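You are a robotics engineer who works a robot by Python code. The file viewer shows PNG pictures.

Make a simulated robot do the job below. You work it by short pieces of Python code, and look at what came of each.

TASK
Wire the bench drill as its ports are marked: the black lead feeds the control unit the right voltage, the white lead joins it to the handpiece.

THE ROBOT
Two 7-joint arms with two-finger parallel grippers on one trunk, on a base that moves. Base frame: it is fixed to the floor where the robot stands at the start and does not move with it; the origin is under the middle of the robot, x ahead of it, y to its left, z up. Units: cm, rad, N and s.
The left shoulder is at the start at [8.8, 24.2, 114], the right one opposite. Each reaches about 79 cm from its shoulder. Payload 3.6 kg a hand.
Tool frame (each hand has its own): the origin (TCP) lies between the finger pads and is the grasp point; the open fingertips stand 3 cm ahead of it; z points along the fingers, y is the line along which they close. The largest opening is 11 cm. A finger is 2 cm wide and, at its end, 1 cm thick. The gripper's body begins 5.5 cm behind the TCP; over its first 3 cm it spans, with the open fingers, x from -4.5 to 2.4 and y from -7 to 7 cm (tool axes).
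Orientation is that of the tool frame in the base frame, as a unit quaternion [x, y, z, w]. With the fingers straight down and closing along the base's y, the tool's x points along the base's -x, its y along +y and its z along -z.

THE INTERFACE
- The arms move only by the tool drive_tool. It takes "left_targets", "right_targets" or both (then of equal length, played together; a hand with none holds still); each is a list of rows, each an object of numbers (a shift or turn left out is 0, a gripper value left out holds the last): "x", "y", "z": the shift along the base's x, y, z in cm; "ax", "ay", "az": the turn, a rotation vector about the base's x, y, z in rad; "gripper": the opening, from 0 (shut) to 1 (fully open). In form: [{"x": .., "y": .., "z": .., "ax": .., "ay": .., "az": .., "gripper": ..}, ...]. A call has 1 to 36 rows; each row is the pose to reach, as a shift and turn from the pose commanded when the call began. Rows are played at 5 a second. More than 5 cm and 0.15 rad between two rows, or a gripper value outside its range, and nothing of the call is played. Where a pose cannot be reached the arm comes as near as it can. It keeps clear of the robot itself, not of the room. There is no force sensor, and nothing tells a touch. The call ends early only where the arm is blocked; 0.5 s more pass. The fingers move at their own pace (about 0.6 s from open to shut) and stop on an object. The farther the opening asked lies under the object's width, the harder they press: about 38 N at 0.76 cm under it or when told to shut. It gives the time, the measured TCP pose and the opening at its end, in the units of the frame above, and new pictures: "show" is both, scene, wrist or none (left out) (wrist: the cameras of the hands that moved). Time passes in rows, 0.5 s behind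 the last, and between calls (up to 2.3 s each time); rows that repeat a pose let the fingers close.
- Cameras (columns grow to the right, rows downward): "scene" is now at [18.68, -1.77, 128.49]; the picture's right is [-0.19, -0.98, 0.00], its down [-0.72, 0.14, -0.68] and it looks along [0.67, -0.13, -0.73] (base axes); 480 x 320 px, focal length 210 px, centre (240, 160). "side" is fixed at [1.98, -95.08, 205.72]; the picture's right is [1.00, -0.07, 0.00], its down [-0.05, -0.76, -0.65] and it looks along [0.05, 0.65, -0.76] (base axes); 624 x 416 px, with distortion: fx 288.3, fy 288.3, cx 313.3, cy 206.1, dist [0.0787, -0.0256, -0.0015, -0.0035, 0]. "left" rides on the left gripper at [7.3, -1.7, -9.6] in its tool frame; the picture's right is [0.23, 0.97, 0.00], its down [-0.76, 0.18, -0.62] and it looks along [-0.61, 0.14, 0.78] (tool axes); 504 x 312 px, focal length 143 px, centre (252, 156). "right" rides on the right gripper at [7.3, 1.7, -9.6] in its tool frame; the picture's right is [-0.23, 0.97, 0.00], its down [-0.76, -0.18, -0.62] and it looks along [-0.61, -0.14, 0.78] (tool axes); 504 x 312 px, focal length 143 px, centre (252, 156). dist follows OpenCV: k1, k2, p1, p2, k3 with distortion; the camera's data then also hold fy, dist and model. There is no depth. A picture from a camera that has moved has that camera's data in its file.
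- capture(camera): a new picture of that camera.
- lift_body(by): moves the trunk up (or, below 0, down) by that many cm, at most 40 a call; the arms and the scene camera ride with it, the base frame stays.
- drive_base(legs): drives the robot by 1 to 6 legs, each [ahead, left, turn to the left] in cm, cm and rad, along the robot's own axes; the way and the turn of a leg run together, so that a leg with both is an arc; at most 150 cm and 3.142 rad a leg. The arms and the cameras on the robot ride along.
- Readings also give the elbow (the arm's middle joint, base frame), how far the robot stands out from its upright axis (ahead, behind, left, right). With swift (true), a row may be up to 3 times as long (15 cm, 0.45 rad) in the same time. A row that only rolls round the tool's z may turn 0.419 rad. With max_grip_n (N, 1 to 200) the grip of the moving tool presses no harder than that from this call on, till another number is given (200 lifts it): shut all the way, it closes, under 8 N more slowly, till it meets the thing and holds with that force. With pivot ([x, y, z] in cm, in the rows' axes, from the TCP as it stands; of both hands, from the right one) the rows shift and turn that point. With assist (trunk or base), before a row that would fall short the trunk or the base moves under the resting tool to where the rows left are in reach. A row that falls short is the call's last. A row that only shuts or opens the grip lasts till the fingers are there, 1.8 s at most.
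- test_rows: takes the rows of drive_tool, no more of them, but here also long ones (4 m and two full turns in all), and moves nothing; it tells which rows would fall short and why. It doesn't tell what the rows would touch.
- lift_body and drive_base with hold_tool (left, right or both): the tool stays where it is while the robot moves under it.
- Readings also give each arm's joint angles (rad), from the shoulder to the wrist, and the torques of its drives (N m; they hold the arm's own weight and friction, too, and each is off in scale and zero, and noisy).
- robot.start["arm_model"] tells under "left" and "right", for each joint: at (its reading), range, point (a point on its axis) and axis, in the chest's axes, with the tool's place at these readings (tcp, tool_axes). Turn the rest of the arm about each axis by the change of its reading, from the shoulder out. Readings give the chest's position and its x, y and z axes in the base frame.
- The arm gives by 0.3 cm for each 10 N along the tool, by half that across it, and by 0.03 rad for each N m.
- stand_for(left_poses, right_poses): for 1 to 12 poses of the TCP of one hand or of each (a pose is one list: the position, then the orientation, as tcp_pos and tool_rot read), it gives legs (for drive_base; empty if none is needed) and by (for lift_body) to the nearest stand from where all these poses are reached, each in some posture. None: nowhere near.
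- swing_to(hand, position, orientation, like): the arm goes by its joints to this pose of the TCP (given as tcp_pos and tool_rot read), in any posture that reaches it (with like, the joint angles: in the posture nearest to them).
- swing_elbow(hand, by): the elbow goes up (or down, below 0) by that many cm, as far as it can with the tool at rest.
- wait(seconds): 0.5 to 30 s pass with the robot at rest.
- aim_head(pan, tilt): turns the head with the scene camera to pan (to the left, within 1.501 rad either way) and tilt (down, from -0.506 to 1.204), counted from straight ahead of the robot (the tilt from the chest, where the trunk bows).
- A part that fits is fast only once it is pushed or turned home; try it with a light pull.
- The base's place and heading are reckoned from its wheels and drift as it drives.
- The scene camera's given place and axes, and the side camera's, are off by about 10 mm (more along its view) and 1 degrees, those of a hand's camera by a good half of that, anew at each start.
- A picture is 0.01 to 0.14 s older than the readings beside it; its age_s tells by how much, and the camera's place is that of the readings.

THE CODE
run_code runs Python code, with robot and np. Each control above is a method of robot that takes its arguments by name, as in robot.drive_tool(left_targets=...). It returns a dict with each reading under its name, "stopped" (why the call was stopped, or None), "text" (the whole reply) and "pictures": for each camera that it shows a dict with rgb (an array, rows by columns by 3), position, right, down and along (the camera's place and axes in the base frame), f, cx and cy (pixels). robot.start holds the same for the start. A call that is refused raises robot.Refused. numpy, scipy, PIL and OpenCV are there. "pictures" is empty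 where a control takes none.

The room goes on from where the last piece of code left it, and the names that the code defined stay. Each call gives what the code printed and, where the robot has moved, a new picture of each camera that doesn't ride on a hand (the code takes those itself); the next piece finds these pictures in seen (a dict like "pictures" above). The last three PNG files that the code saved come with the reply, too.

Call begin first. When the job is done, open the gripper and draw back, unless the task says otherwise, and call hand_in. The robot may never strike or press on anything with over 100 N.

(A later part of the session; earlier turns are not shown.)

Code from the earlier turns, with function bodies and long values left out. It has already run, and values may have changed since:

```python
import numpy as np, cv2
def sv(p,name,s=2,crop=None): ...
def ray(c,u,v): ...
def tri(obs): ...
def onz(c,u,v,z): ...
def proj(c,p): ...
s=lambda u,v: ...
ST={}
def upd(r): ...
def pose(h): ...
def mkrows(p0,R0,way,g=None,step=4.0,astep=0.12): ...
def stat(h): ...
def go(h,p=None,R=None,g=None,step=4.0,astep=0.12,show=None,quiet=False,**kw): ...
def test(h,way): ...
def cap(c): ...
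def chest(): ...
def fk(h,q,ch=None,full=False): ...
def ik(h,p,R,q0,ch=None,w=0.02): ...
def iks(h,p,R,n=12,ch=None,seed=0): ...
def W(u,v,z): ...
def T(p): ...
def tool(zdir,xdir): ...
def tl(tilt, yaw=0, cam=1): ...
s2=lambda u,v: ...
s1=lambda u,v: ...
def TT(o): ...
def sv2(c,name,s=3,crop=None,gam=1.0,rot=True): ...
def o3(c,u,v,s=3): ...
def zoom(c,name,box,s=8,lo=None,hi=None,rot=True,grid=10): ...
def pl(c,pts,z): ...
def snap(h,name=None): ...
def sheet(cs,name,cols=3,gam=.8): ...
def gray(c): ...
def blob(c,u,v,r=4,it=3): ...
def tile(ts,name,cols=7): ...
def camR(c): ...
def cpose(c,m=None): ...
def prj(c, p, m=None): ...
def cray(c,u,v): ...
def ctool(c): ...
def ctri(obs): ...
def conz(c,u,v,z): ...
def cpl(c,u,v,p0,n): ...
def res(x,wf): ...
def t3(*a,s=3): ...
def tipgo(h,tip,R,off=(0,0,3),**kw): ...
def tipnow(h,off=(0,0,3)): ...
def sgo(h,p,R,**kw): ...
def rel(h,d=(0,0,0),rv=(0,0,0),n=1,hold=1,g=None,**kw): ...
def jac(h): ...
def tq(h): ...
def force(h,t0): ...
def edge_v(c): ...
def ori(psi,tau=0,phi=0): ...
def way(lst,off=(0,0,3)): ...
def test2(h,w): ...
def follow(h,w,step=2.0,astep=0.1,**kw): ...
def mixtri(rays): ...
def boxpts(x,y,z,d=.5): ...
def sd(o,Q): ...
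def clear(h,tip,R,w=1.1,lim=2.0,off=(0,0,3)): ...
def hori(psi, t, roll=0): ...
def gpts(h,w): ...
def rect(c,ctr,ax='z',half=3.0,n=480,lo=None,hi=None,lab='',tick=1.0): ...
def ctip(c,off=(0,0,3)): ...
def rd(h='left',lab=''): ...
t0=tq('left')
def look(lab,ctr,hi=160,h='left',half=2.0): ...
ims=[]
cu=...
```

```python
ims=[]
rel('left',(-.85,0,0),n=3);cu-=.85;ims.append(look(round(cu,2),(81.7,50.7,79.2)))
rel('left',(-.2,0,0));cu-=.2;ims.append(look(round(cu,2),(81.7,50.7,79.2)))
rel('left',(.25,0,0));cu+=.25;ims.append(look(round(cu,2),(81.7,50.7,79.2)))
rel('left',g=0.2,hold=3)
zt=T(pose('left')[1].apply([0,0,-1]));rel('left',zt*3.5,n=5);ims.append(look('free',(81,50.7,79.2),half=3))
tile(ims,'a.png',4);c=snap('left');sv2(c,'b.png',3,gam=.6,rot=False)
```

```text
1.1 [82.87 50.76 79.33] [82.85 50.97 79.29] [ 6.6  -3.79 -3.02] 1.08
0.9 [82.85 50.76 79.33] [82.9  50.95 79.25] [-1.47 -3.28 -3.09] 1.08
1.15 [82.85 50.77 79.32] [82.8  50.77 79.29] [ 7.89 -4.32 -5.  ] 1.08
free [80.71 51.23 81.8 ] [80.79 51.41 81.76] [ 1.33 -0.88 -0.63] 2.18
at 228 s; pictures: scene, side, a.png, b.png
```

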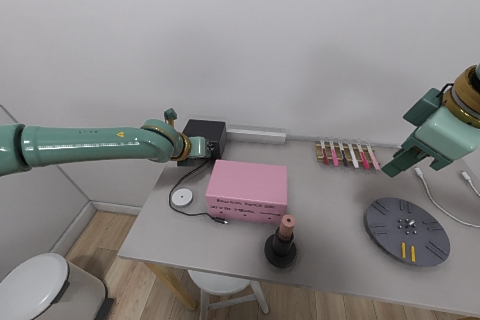

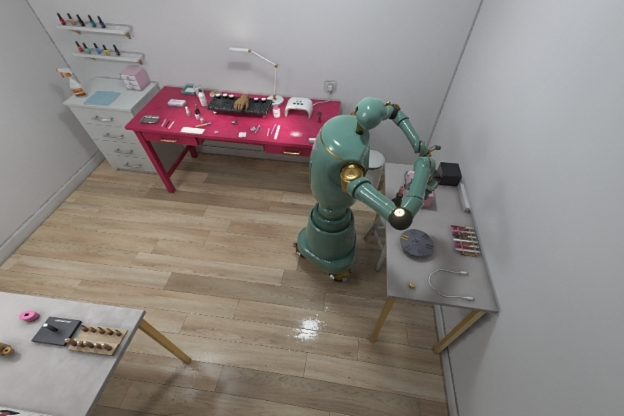

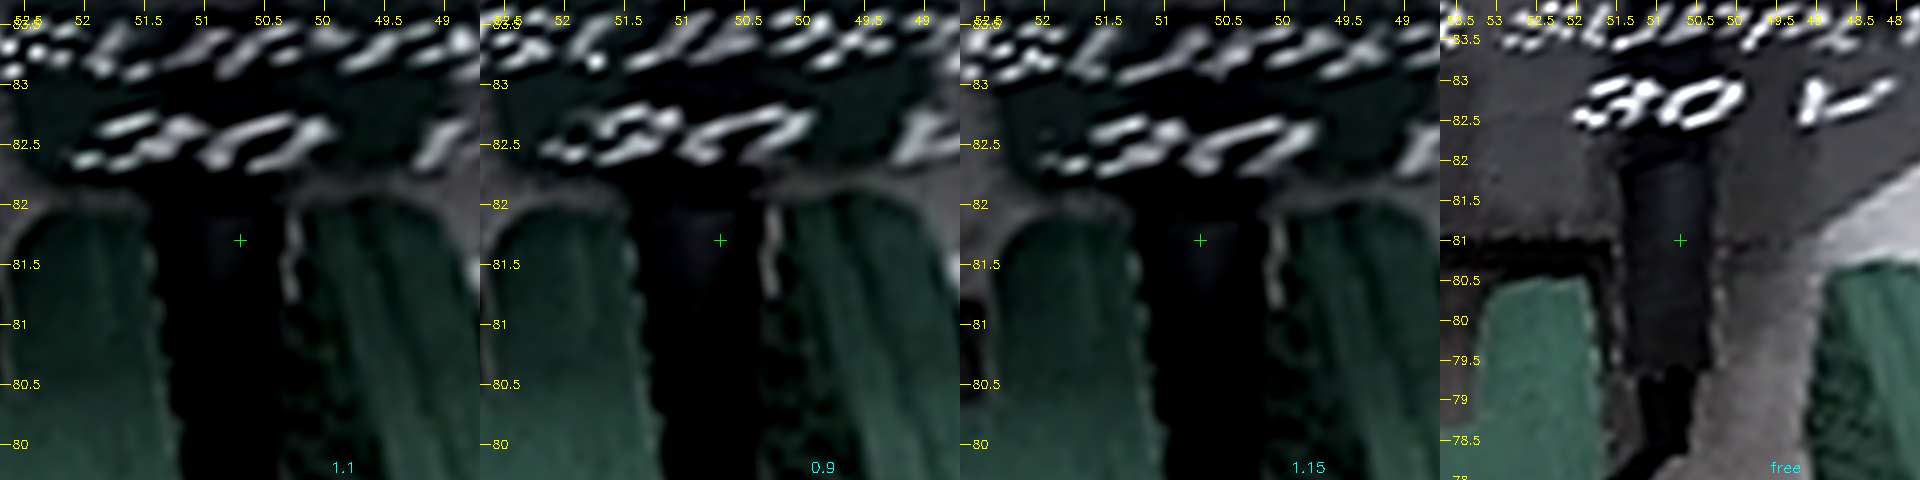

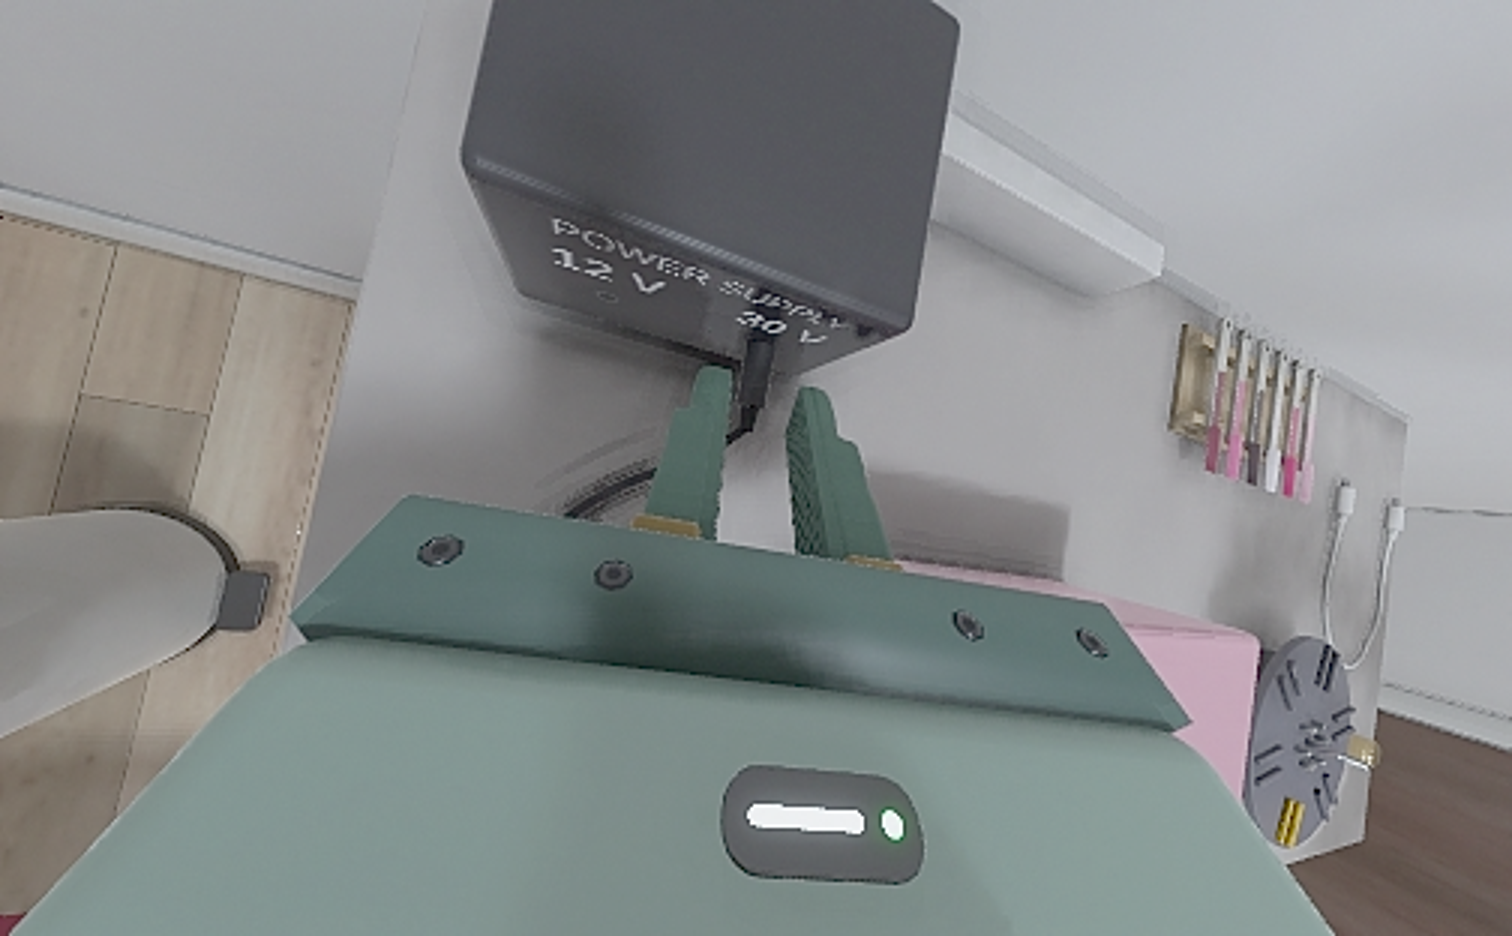

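```python
follow('left',way([((74,54,90),hori(0,35,8)),((62,52,92),hori(-45,30)),((55.5,47,86),hori(-95,35))]),step=3,astep=.12)
upd(robot.wait(seconds=.5));J1=snap('left','J1');sv2(J1,'a.png',3,gam=.8,rot=False);tile([rect(J1,(56,44,76.6),half=5,n=700)],'b.png',1)
```

```text
5 every row is in reach
left [55.33 47.14 86.04] 2.18 [0.52, 0.611, -0.211, 2.246, 2.234, -2.32, -3.018]
at 233 s; pictures: scene, side, a.png, b.png
```

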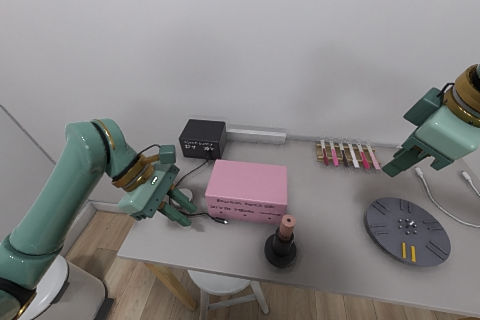

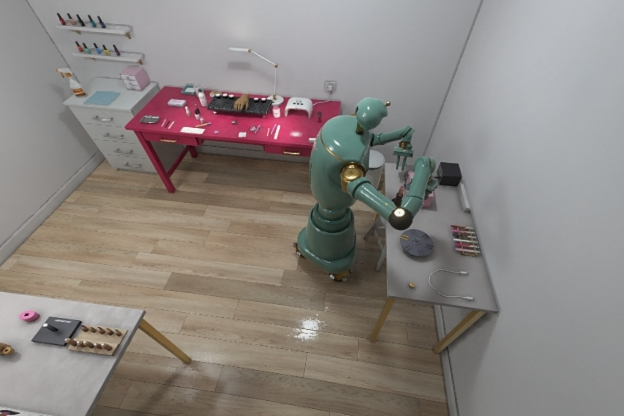

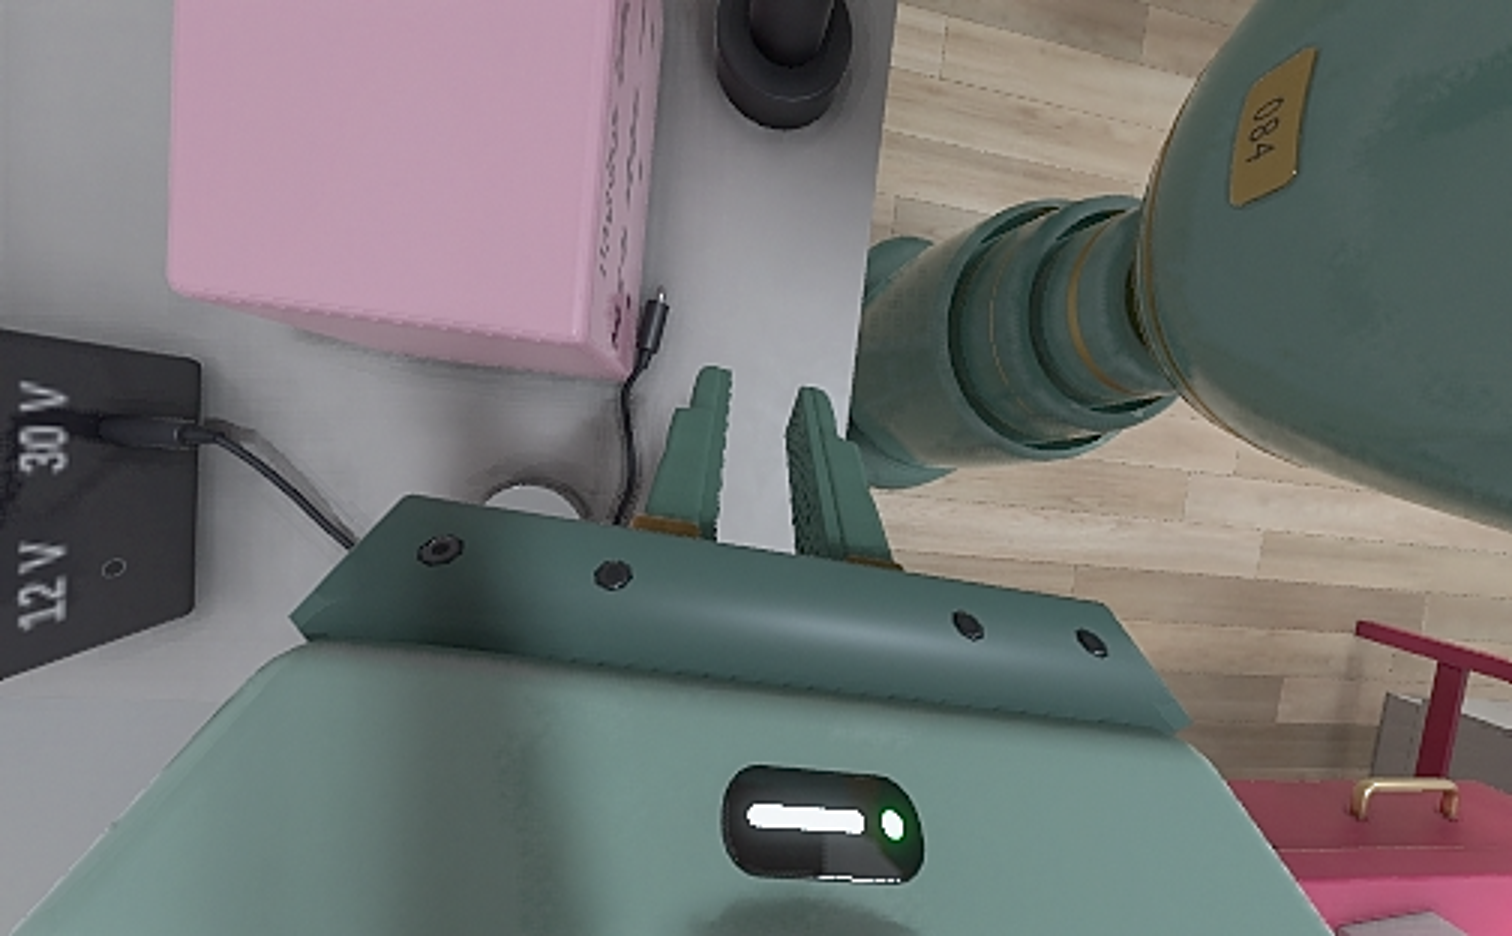

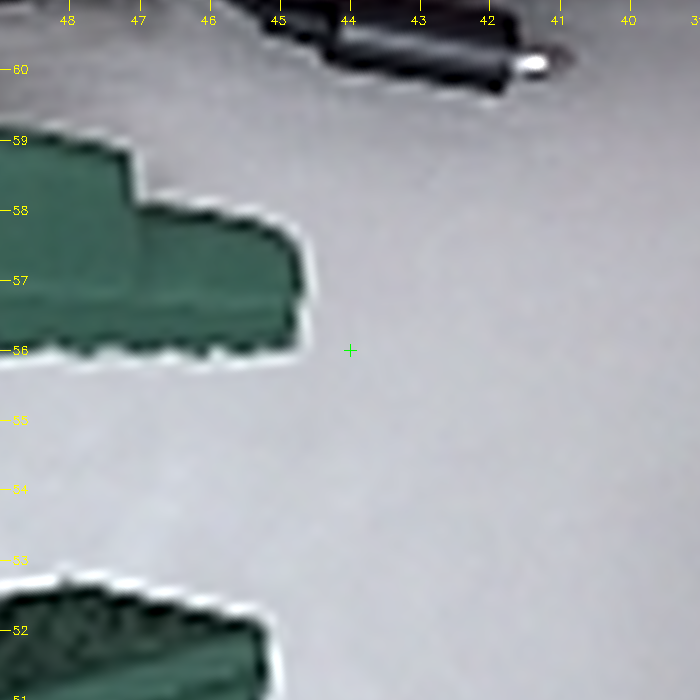

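```python
print(T(ST['left_elbow']))
follow('left',way([((57,51,90),hori(-30,25)),((60,52,90),hori(40,5)),((60.8,51,84),tl(12,-90,-1))]),step=3,astep=.12)
stat('left');print(T(ST['left_elbow']))
upd(robot.wait(seconds=.5));J2=snap('left','J2');sv2(J2,'a.png',3,gam=.8);tile([rect(J2,(61,50,76.25),half=8,n=700),rect(J1,(61,50,76.25),half=8,n=700)],'b.png',2)
```

```text
[36.78 73.21 87.49]
6 left hand would fall short: row 2, 3, 6 (row 2: joint 4 at its end (1 is at the shoulder); short by 1.3 cm and 0.279 rad; another posture of the arm reaches the last pose; with assist the robot looks for a place from which the rows are in reach)
Traceback (most recent call last):
  File "code62", line 2, in <module>
    follow('left',way([((57,51,90),hori(-30,25)),((60,52,90),hori(40,5)),((60.8,51,84),tl(12,-90,-1))]),step=3,astep=.12)
    ~~~~~~^^^^^^^^^^^^^^^^^^^^^^^^^^^^^^^^^^^^^^^^^^^^^^^^^^^^^^^^^^^^^^^^^^^^^^^^^^^^^^^^^^^^^^^^^^^^^^^^^^^^^^^^^^^^^^^
  File "code39", line 2, in follow
    if not test2(h,w): raise RuntimeError('reach')
                       ^^^^^^^^^^^^^^^^^^^^^^^^^^^
RuntimeError: reach
at 233 s; pictures: scene, side
```

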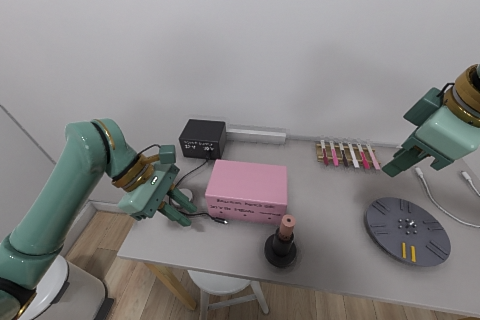

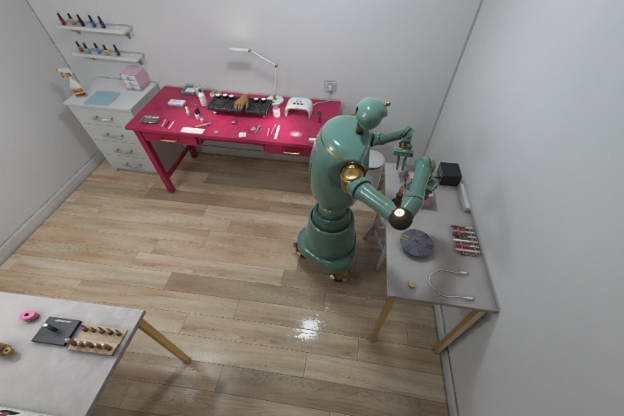

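```python
follow('left',way([((62,52,92),hori(-50,28)),((66,54,93),hori(-20,20))]),step=3,astep=.12)
print(T(ST['left_elbow']))
r=upd(robot.swing_elbow(hand='left',by=20));print(r['stopped']);stat('left');print(T(ST['left_elbow']))
def chk(h,tip,R,off=(0,0,3),q0=None,ch=None):
    q,e,a=ik(h,W(*tip)-R.apply(off),R,np.array(ST[h+'_joint angles'] if q0 is None else q0),ch);pts=fk(h,q,ch,True)[2];print(tip,q,round(e,2),round(a,3),'elbow',T(pts[3]));return q
chk('left',(60.8,49,76.3),tl(12,-90,-1))
chk('left',(56.5,41,76.7),hori(-70,40));chk('left',(56.5,41,76.7),hori(-50,40))
chk('left',(57,42.6,79.3),hori(0,40));chk('left',(57,30.7,79.3),hori(0,40,35));
```

```text
2 every row is in reach
left [66.08 53.96 92.89] 2.18 [1.108, 0.84, -0.653, 2.187, 2.012, -2.327, -1.628]
[44.83 77.51 99.29]
None
left tcp [75.27 39.33 95.67] rot [ 0.95 -0.27  0.17  0.05] open 2.18 elb [59.84, 69.5, 118.82] q [2.213, 1.014, -2.026, 2.176, 1.824, -1.328, -1.93]
[ 43.63  80.67 118.82]
(60.8, 49, 76.3) [ 1.89  0.78 -2.21  1.99  1.75 -0.97 -0.13] 0.0 0.0 elbow [ 50.12  75.78 113.02]
(56.5, 41, 76.7) [ 1.57  0.95 -2.05  2.23  0.88 -0.57 -2.57] 0.0 0.0 elbow [ 45.69  79.48 106.51]
(56.5, 41, 76.7) [ 1.44  0.92 -1.99  2.35  0.53 -0.94 -1.84] 0.0 0.0 elbow [ 45.57  78.8  103.9 ]
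(57, 42.6, 79.3) [ 1.48  0.53 -2.01  2.43  1.05 -2.13 -0.39] 0.01 0.0 elbow [ 52.75  69.06 102.48]
(57, 30.7, 79.3) [ 1.13  0.53 -1.76  2.31  0.42 -1.59 -0.5 ] 0.0 0.0 elbow [48.49 68.73 94.49]
at 239 s; pictures: scene, side
```

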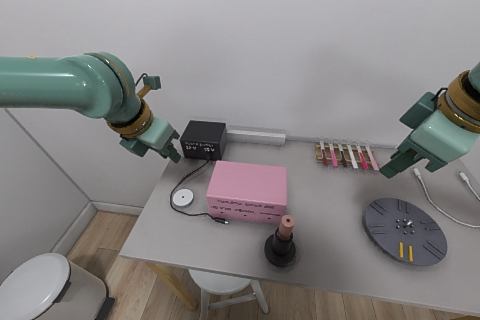

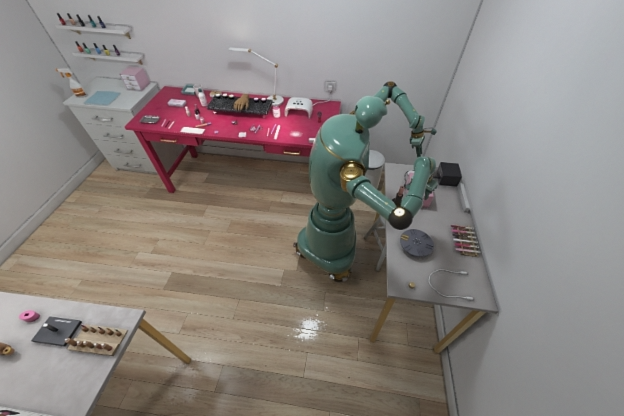

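```python
follow('left',way([((63,54,91),hori(40,5)),((60.8,51,84),tl(12,-90,-1))]),step=3,astep=.12)
stat('left');print(T(ST['left_elbow']))
upd(robot.wait(seconds=.5));J2=snap('left','J2');sv2(J2,'a.png',3,gam=.8);tile([rect(J2,(61,50,76.25),half=8,n=700),rect(J1,(61,50,76.25),half=8,n=700)],'b.png',2)
```

```text
4 every row is in reach
left [60.95 50.87 84.08] 2.18 [2.135, 0.885, -2.199, 2.093, 2.012, -1.131, -0.183]
left tcp [70.55 37.32 87.01] rot [ 0.78  0.62 -0.09  0.07] open 2.18 elb [62.78, 66.48, 116.98] q [2.135, 0.885, -2.199, 2.093, 2.012, -1.131, -0.183]
[ 47.15  78.34 116.98]
at 244 s; pictures: scene, side, a.png, b.png
```

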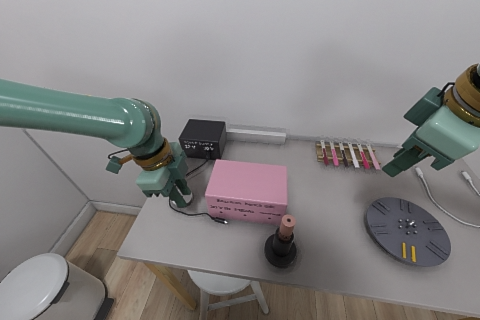

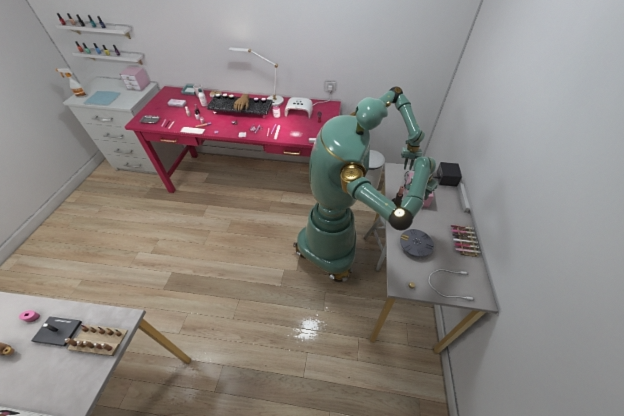

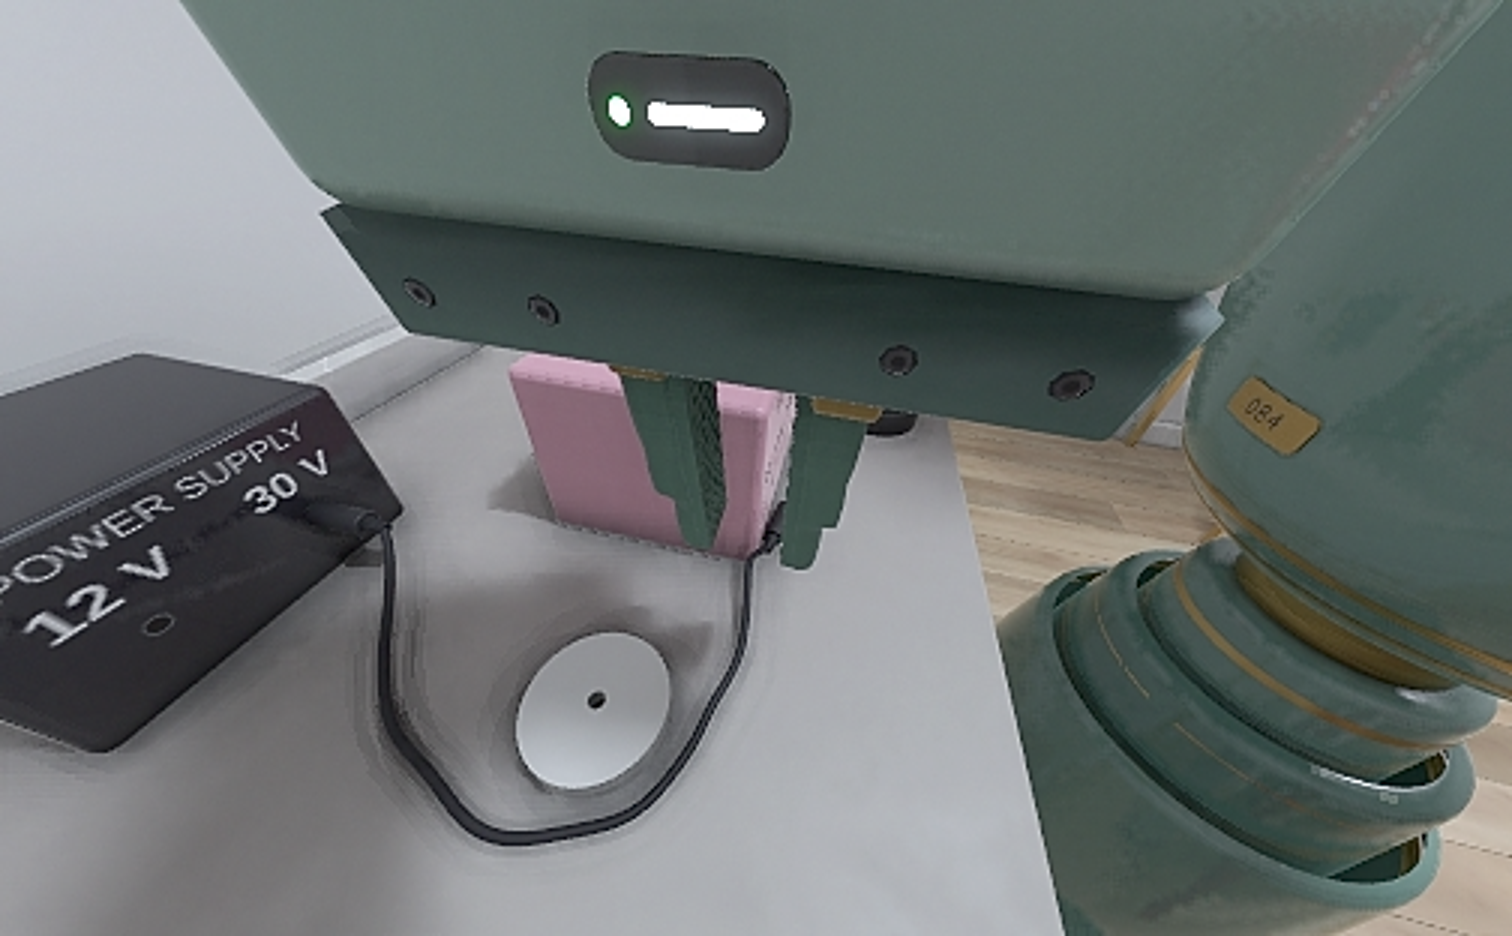

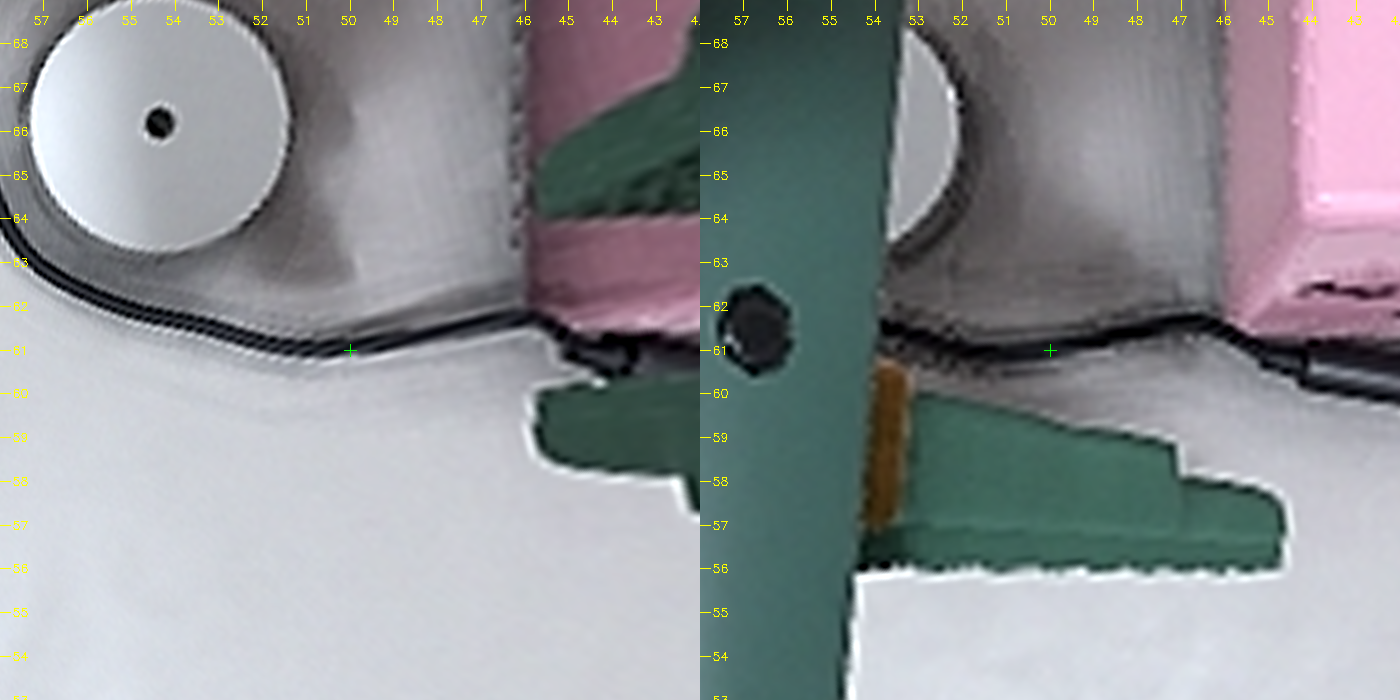

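```python
Rc=tl(20,-82,-1);print(clear('left',(61.2,49.3,76.45),Rc,2.0))
follow('left',way([((61.2,50.3,80),Rc),((61.2,49.3,77.2),Rc),((61.2,49.3,76.47),Rc)]),step=1.0)
rel('left',g=0,hold=5,max_grip_n=12);print(ST['left_opening'],tipnow('left'))
follow('left',way([((60.5,50,79),Rc),((60,51,84),Rc)]),step=.8)
J3=snap('left');sv2(J3,'a.png',2,gam=.8);sv(cap('scene'),'b.png',6,(130,110,290,270))
```

```text
[(0.01, 'fing', 'table'), (1.07, 'fing', 'disc'), (1.92, 'body', 'pink')]
3 every row is in reach
left [61.18 49.09 76.54] 2.18 [1.833, 0.904, -2.131, 2.018, 1.723, -0.887, -0.119]
0.33 [61.17 49.07 76.56]
2 every row is in reach
left [59.84 51.18 84.01] 0.33 [2.011, 1.056, -2.093, 2.161, 1.911, -1.063, -0.12]
at 251 s; pictures: scene, side, a.png, b.png
```

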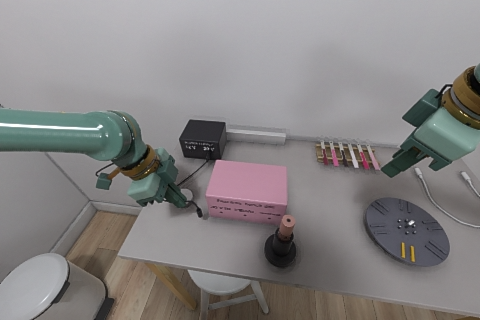

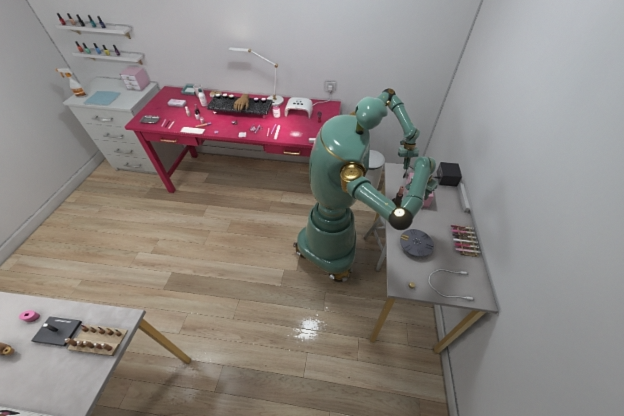

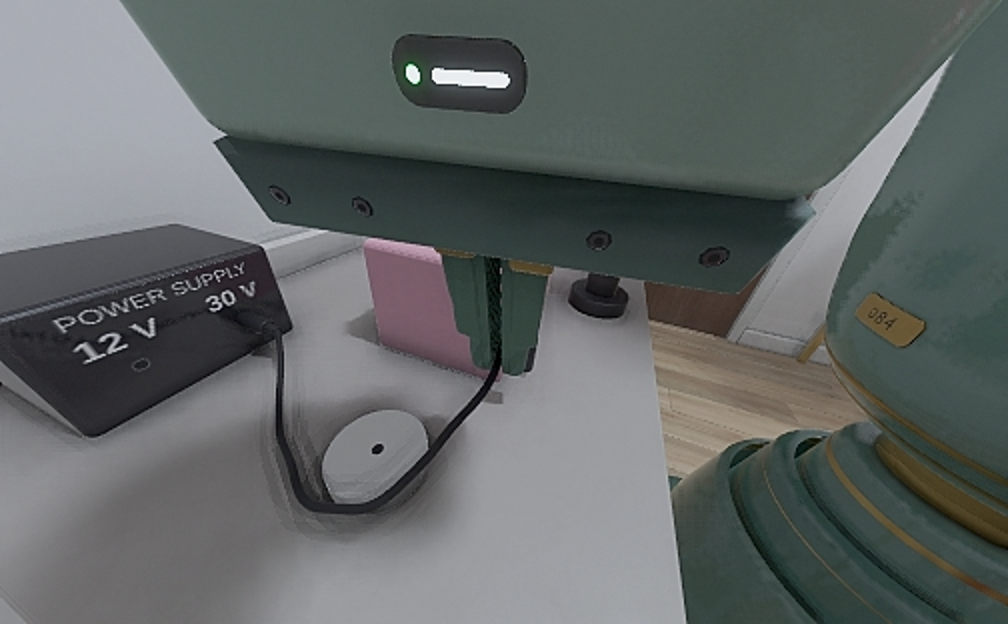

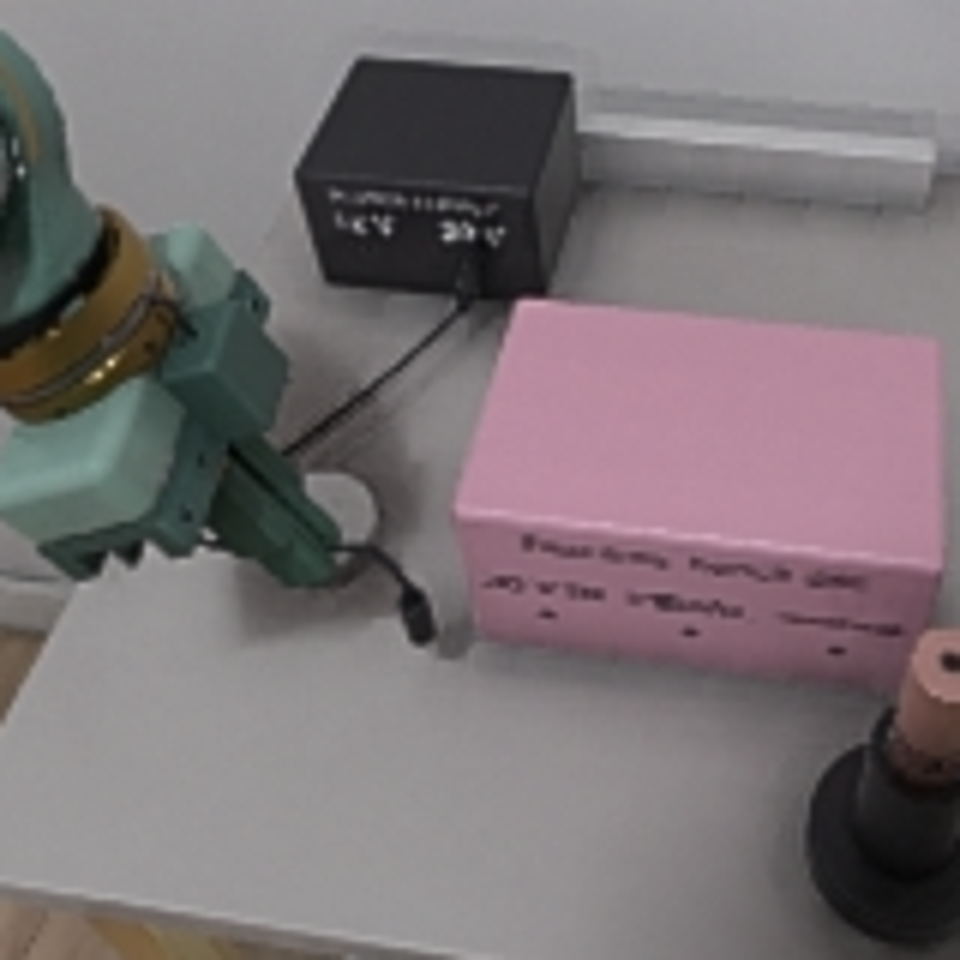

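```python
Rc=tl(20,-65,-1)
follow('left',way([((56,48,85),Rc),((55.5,44.5,84),Rc)]),step=.8)
sv(cap('scene'),'a.png',6,(130,110,290,270))
follow('left',way([((55.5,44.5,82),Rc),((54.8,46,79.5),Rc),((54,47.5,77.2),Rc)]),step=.6)
sv(cap('scene'),'b.png',6,(130,110,290,270));J3=snap('left');sv2(J3,'c.png',2,gam=.8)
```

```text
2 every row is in reach
left [55.58 44.52 83.92] 0.33 [2.096, 0.862, -2.157, 2.41, 1.543, -1.019, 0.745]
3 every row is in reach
left [54.1  47.49 77.19] 0.33 [1.848, 0.979, -2.178, 2.396, 1.253, -1.004, 0.728]
at 257 s; pictures: scene, side, a.png, b.png, c.png
```

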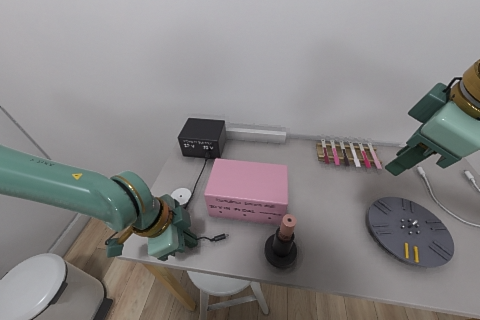

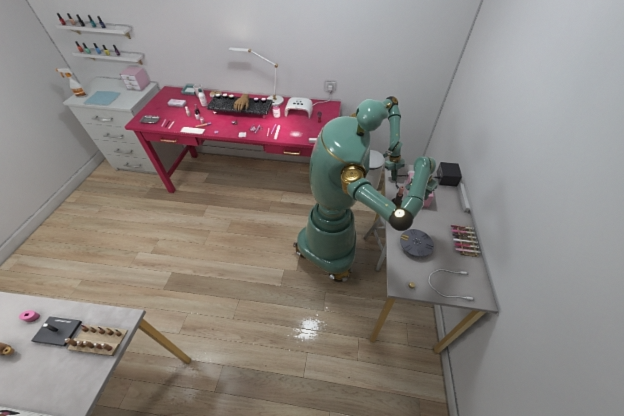

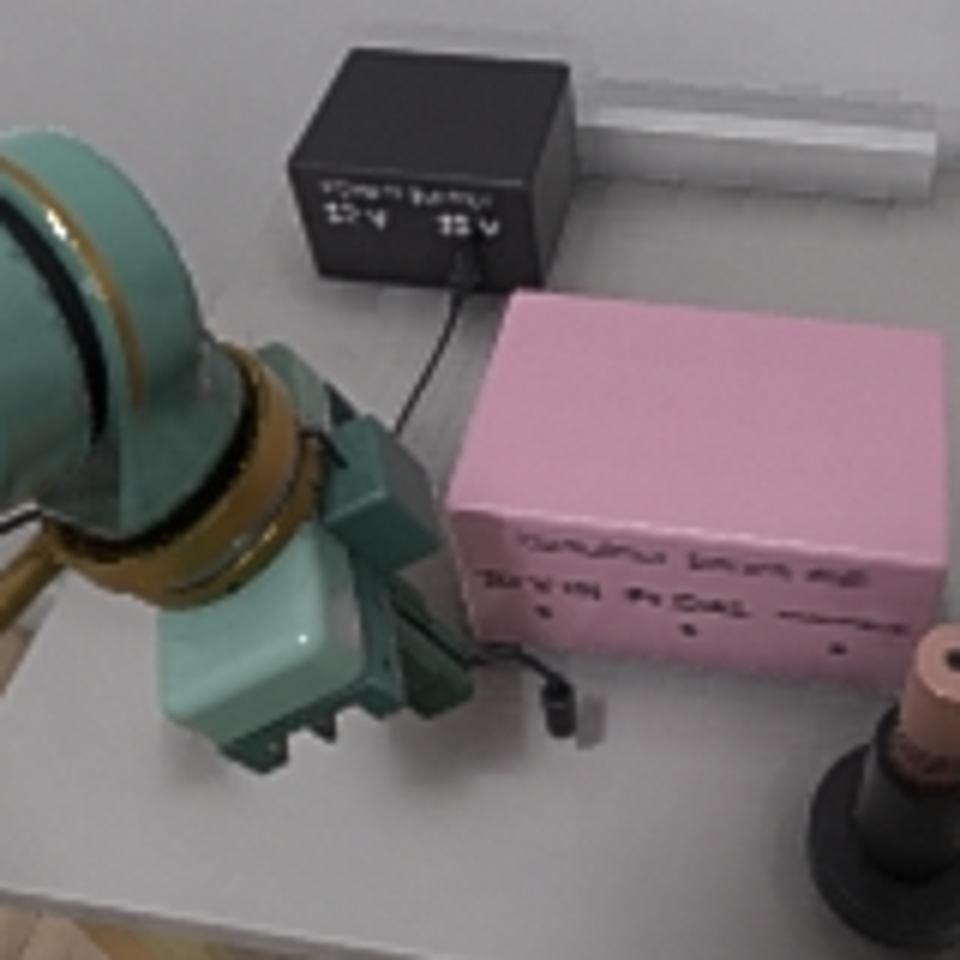

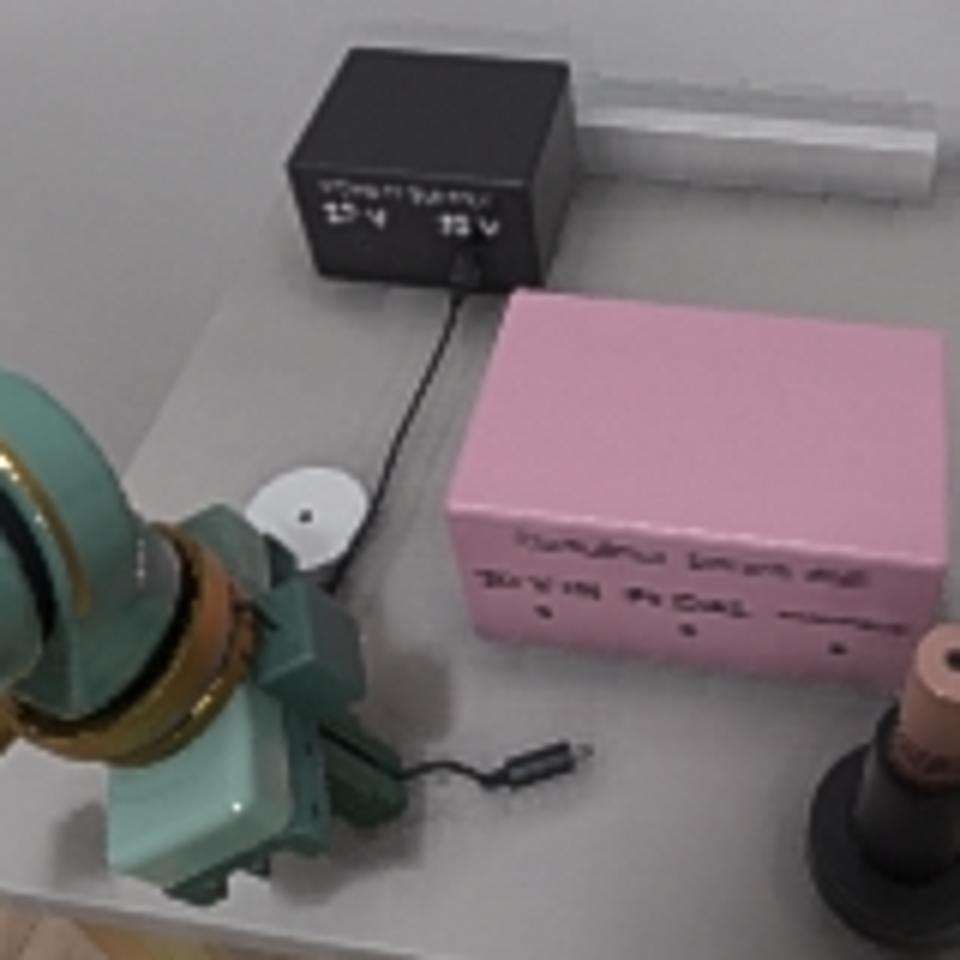

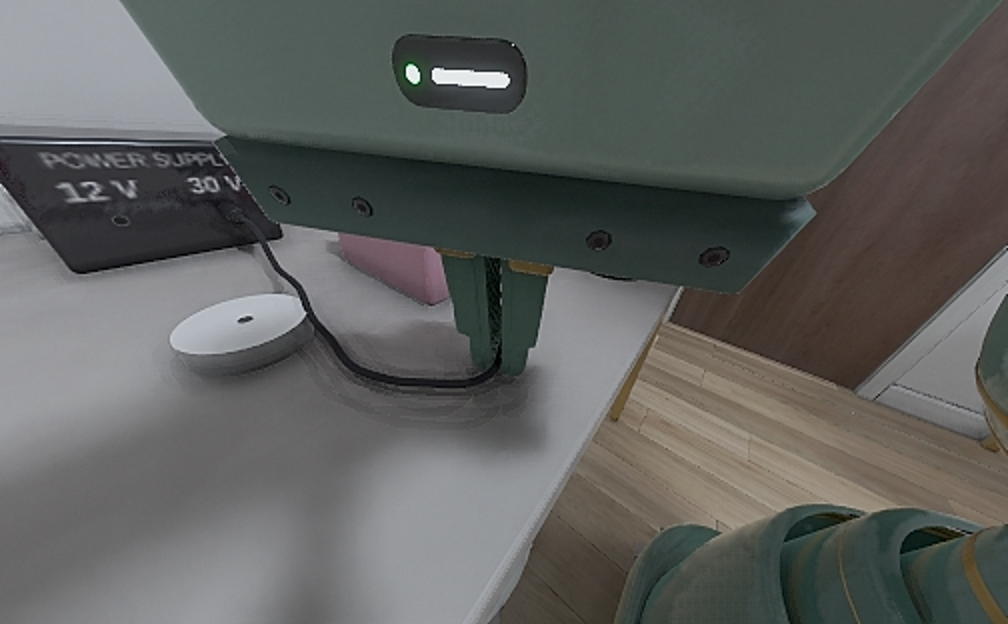

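```python
rel('left',(0,0,-.5));rel('left',g=0.22,hold=3);rel('left',(0,0,5),n=4)
follow('left',way([((58,50,92),tl(8,-80,-1))]),step=3)
r=upd(robot.lift_body(by=5,hold_tool='both'));print(r['stopped'],T(ST['chest position']))
follow('left',way([((60,50,92),hori(20,5)),((57,46,89),hori(-50,25)),((55.5,43,82),hori(-58,40))]),step=2.5,astep=.12);print(T(ST['left_elbow']))
upd(robot.wait(seconds=.5));K1=snap('left','K1');sv2(K1,'a.png',3,gam=.8,rot=False);tile([rect(K1,(56,42,76.6),half=4,n=700)],'b.png',1)
```

```text
1 every row is in reach
left [57.89 50.06 92.1 ] 2.42 [2.323, 0.911, -2.072, 2.246, 2.21, -1.403, 0.227]
None [ 22.62  31.58 115.91]
5 every row is in reach
left [55.67 42.84 82.11] 2.42 [1.339, 1.054, -1.831, 2.33, 0.792, -0.766, -2.335]
[ 40.85  81.4  108.56]
at 270 s; pictures: scene, side, a.png, b.png
```

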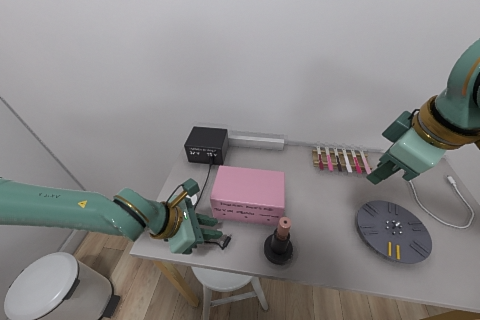

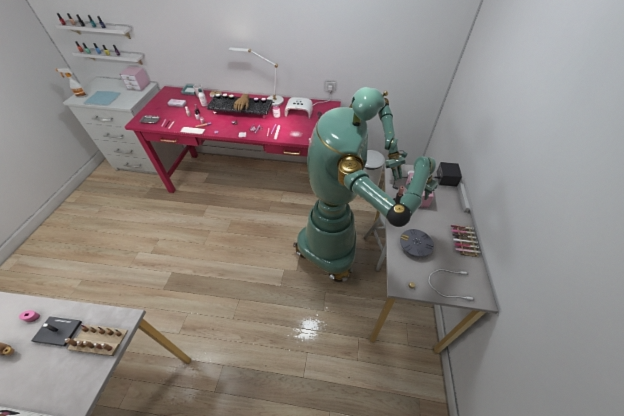

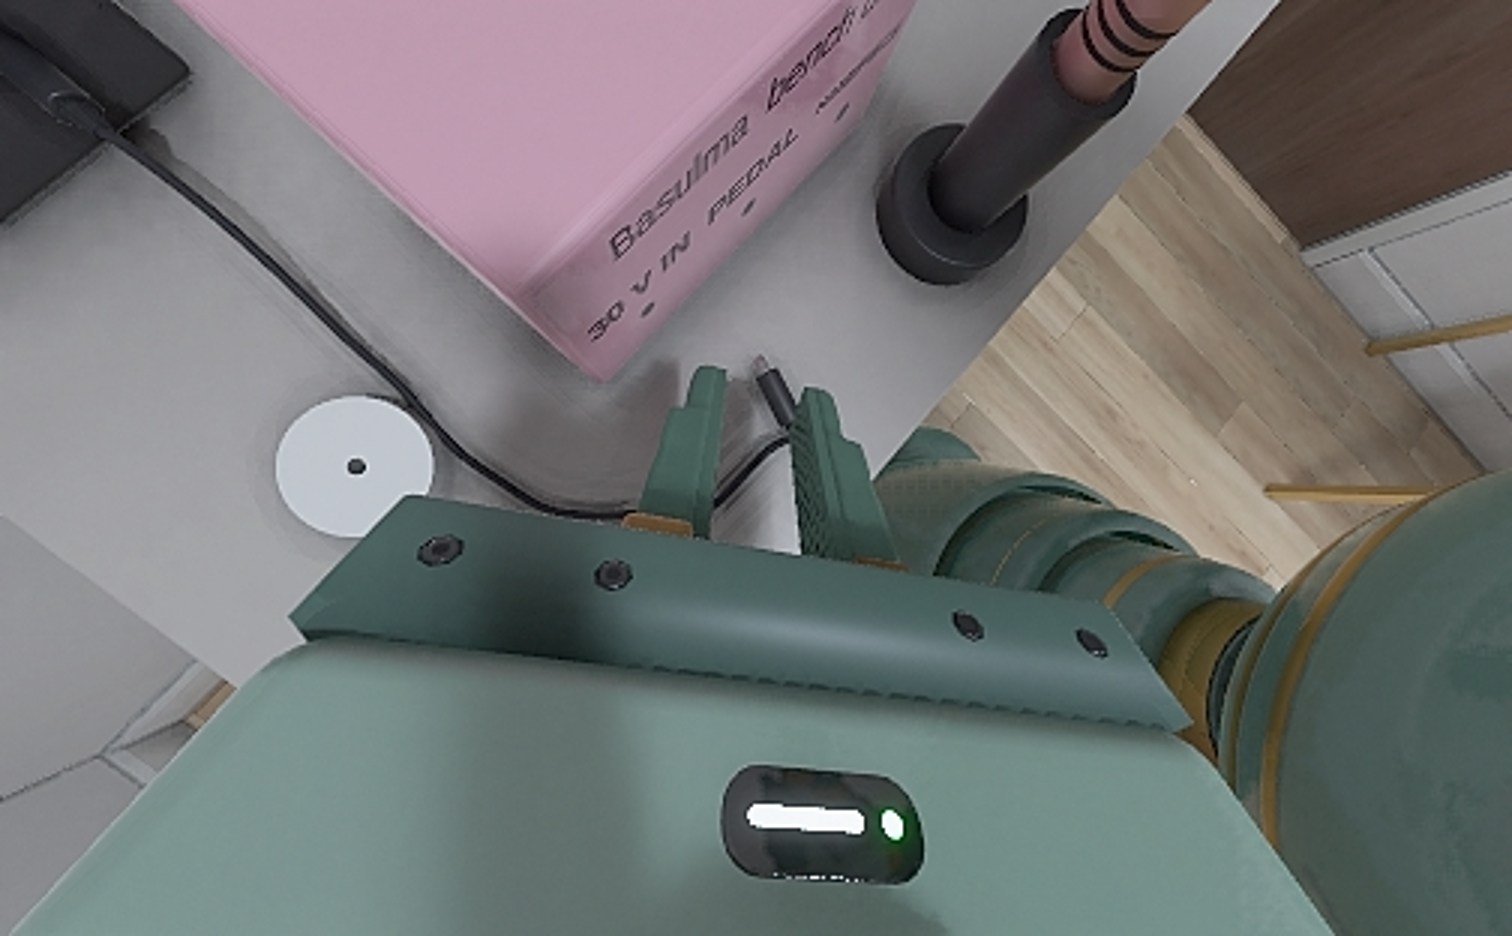

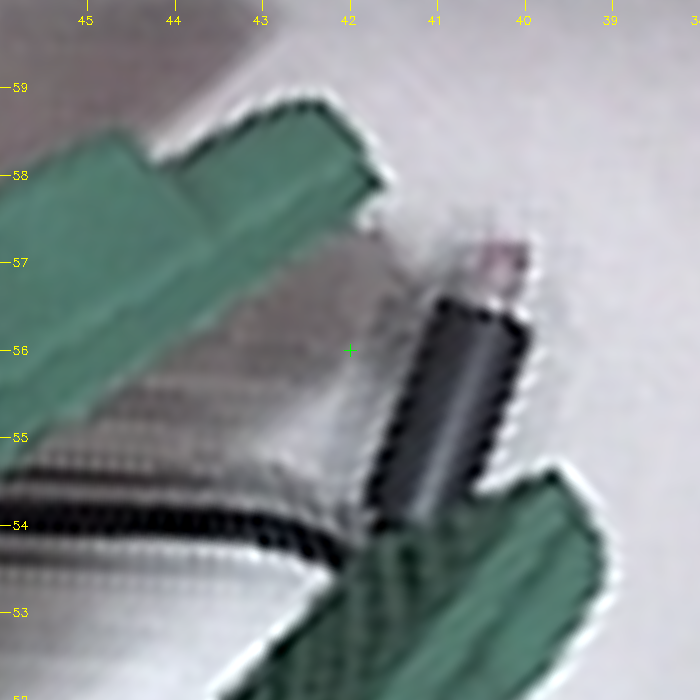

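```python
def Fgrasp(front,psi,back=1.0,z=76.7):
    y=np.radians(psi);return (front[0]-back*np.cos(y),front[1]-back*np.sin(y),z)
Rg=hori(-20,40);F=Fgrasp((56.5,40.45),-20,1.05,78.3);print(F,clear('left',(F[0],F[1],76.7),Rg,2.4))
follow('left',way([((F[0],F[1],81),Rg),(F,Rg)]),step=1.2)
upd(robot.wait(seconds=.5));K2=snap('left','K2');print(ctip(K2));tile([rect(K2,(55.5,41,76.6),half=3,n=600),rect(K2,(61.5,42.6,79.2),'u',half=3.5,n=600)],'b.png',2)
```

```text
(np.float64(55.513322748174794), np.float64(40.809121150491954), 78.3) [(-0.04, 'fing', 'table')]
2 every row is in reach
left [55.32 40.78 78.19] 2.42 [0.96, 0.737, -1.669, 2.335, 0.534, -1.646, -1.269]
[55.44 40.91 78.22]
at 273 s; pictures: scene, side, b.png
```

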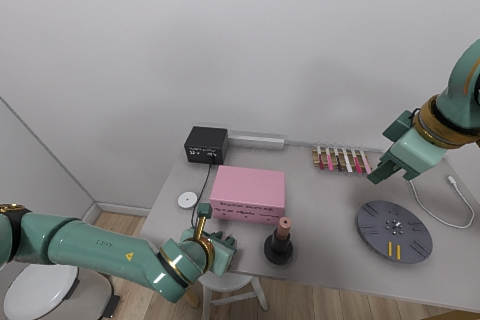

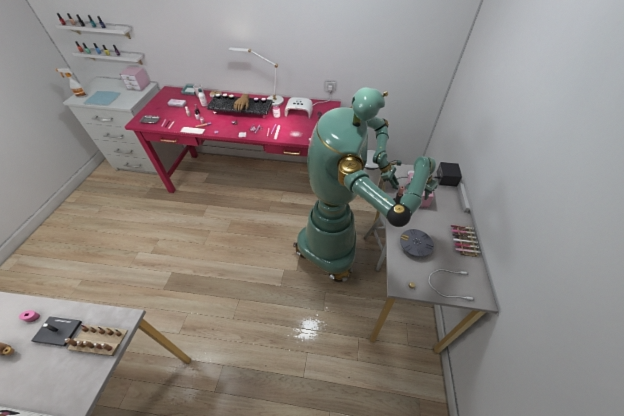

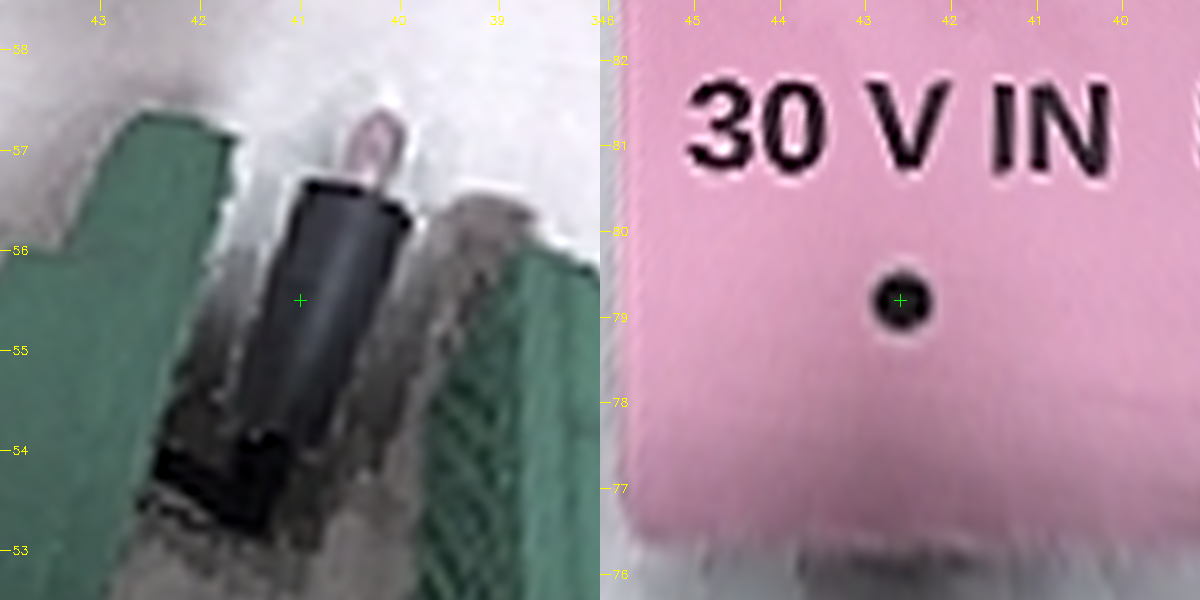

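```python
def touch_grasp(h,dz0,back=0.28,maxn=8):
    global t0
    rel(h,(0,0,dz0),n=3);t0=tq(h);cz=0;rd(h)
    for i in range(maxn):
        rel(h,(0,0,-.1));cz-=.1;rd(h,lab=round(cz,2))
        if force(h,t0)[2]<-3.8: break
rel('left',(.08,-.12,0),rv=(0,0,.04),pivot=[float(x) for x in pose('left')[1].apply([0,0,3])])
touch_grasp('left',-1.2)
```

```text
[55.33 40.82 77.03] [55.43 40.92 77.15] [0. 0. 0.] 2.42
-0.1 [55.32 40.74 76.95] [55.39 40.92 76.93] [-0.06 -0.26 -0.28] 2.42
-0.2 [55.42 40.77 76.76] [55.39 40.82 76.74] [ 0.34 -0.6  -0.68] 2.42
-0.3 [55.41 40.74 76.62] [55.44 40.85 76.7 ] [-0.03 -0.18  0.31] 2.42
-0.4 [55.31 40.81 76.65] [55.34 40.81 76.6 ] [ 0.53  0.08 -0.84] 2.42
-0.5 [55.31 40.81 76.65] [55.34 40.82 76.59] [ 0.41 -0.21 -3.49] 2.42
-0.6 [55.3  40.82 76.65] [55.28 40.79 76.61] [-0.7   3.29 -4.44] 2.43
at 278 s; pictures: scene, side
```

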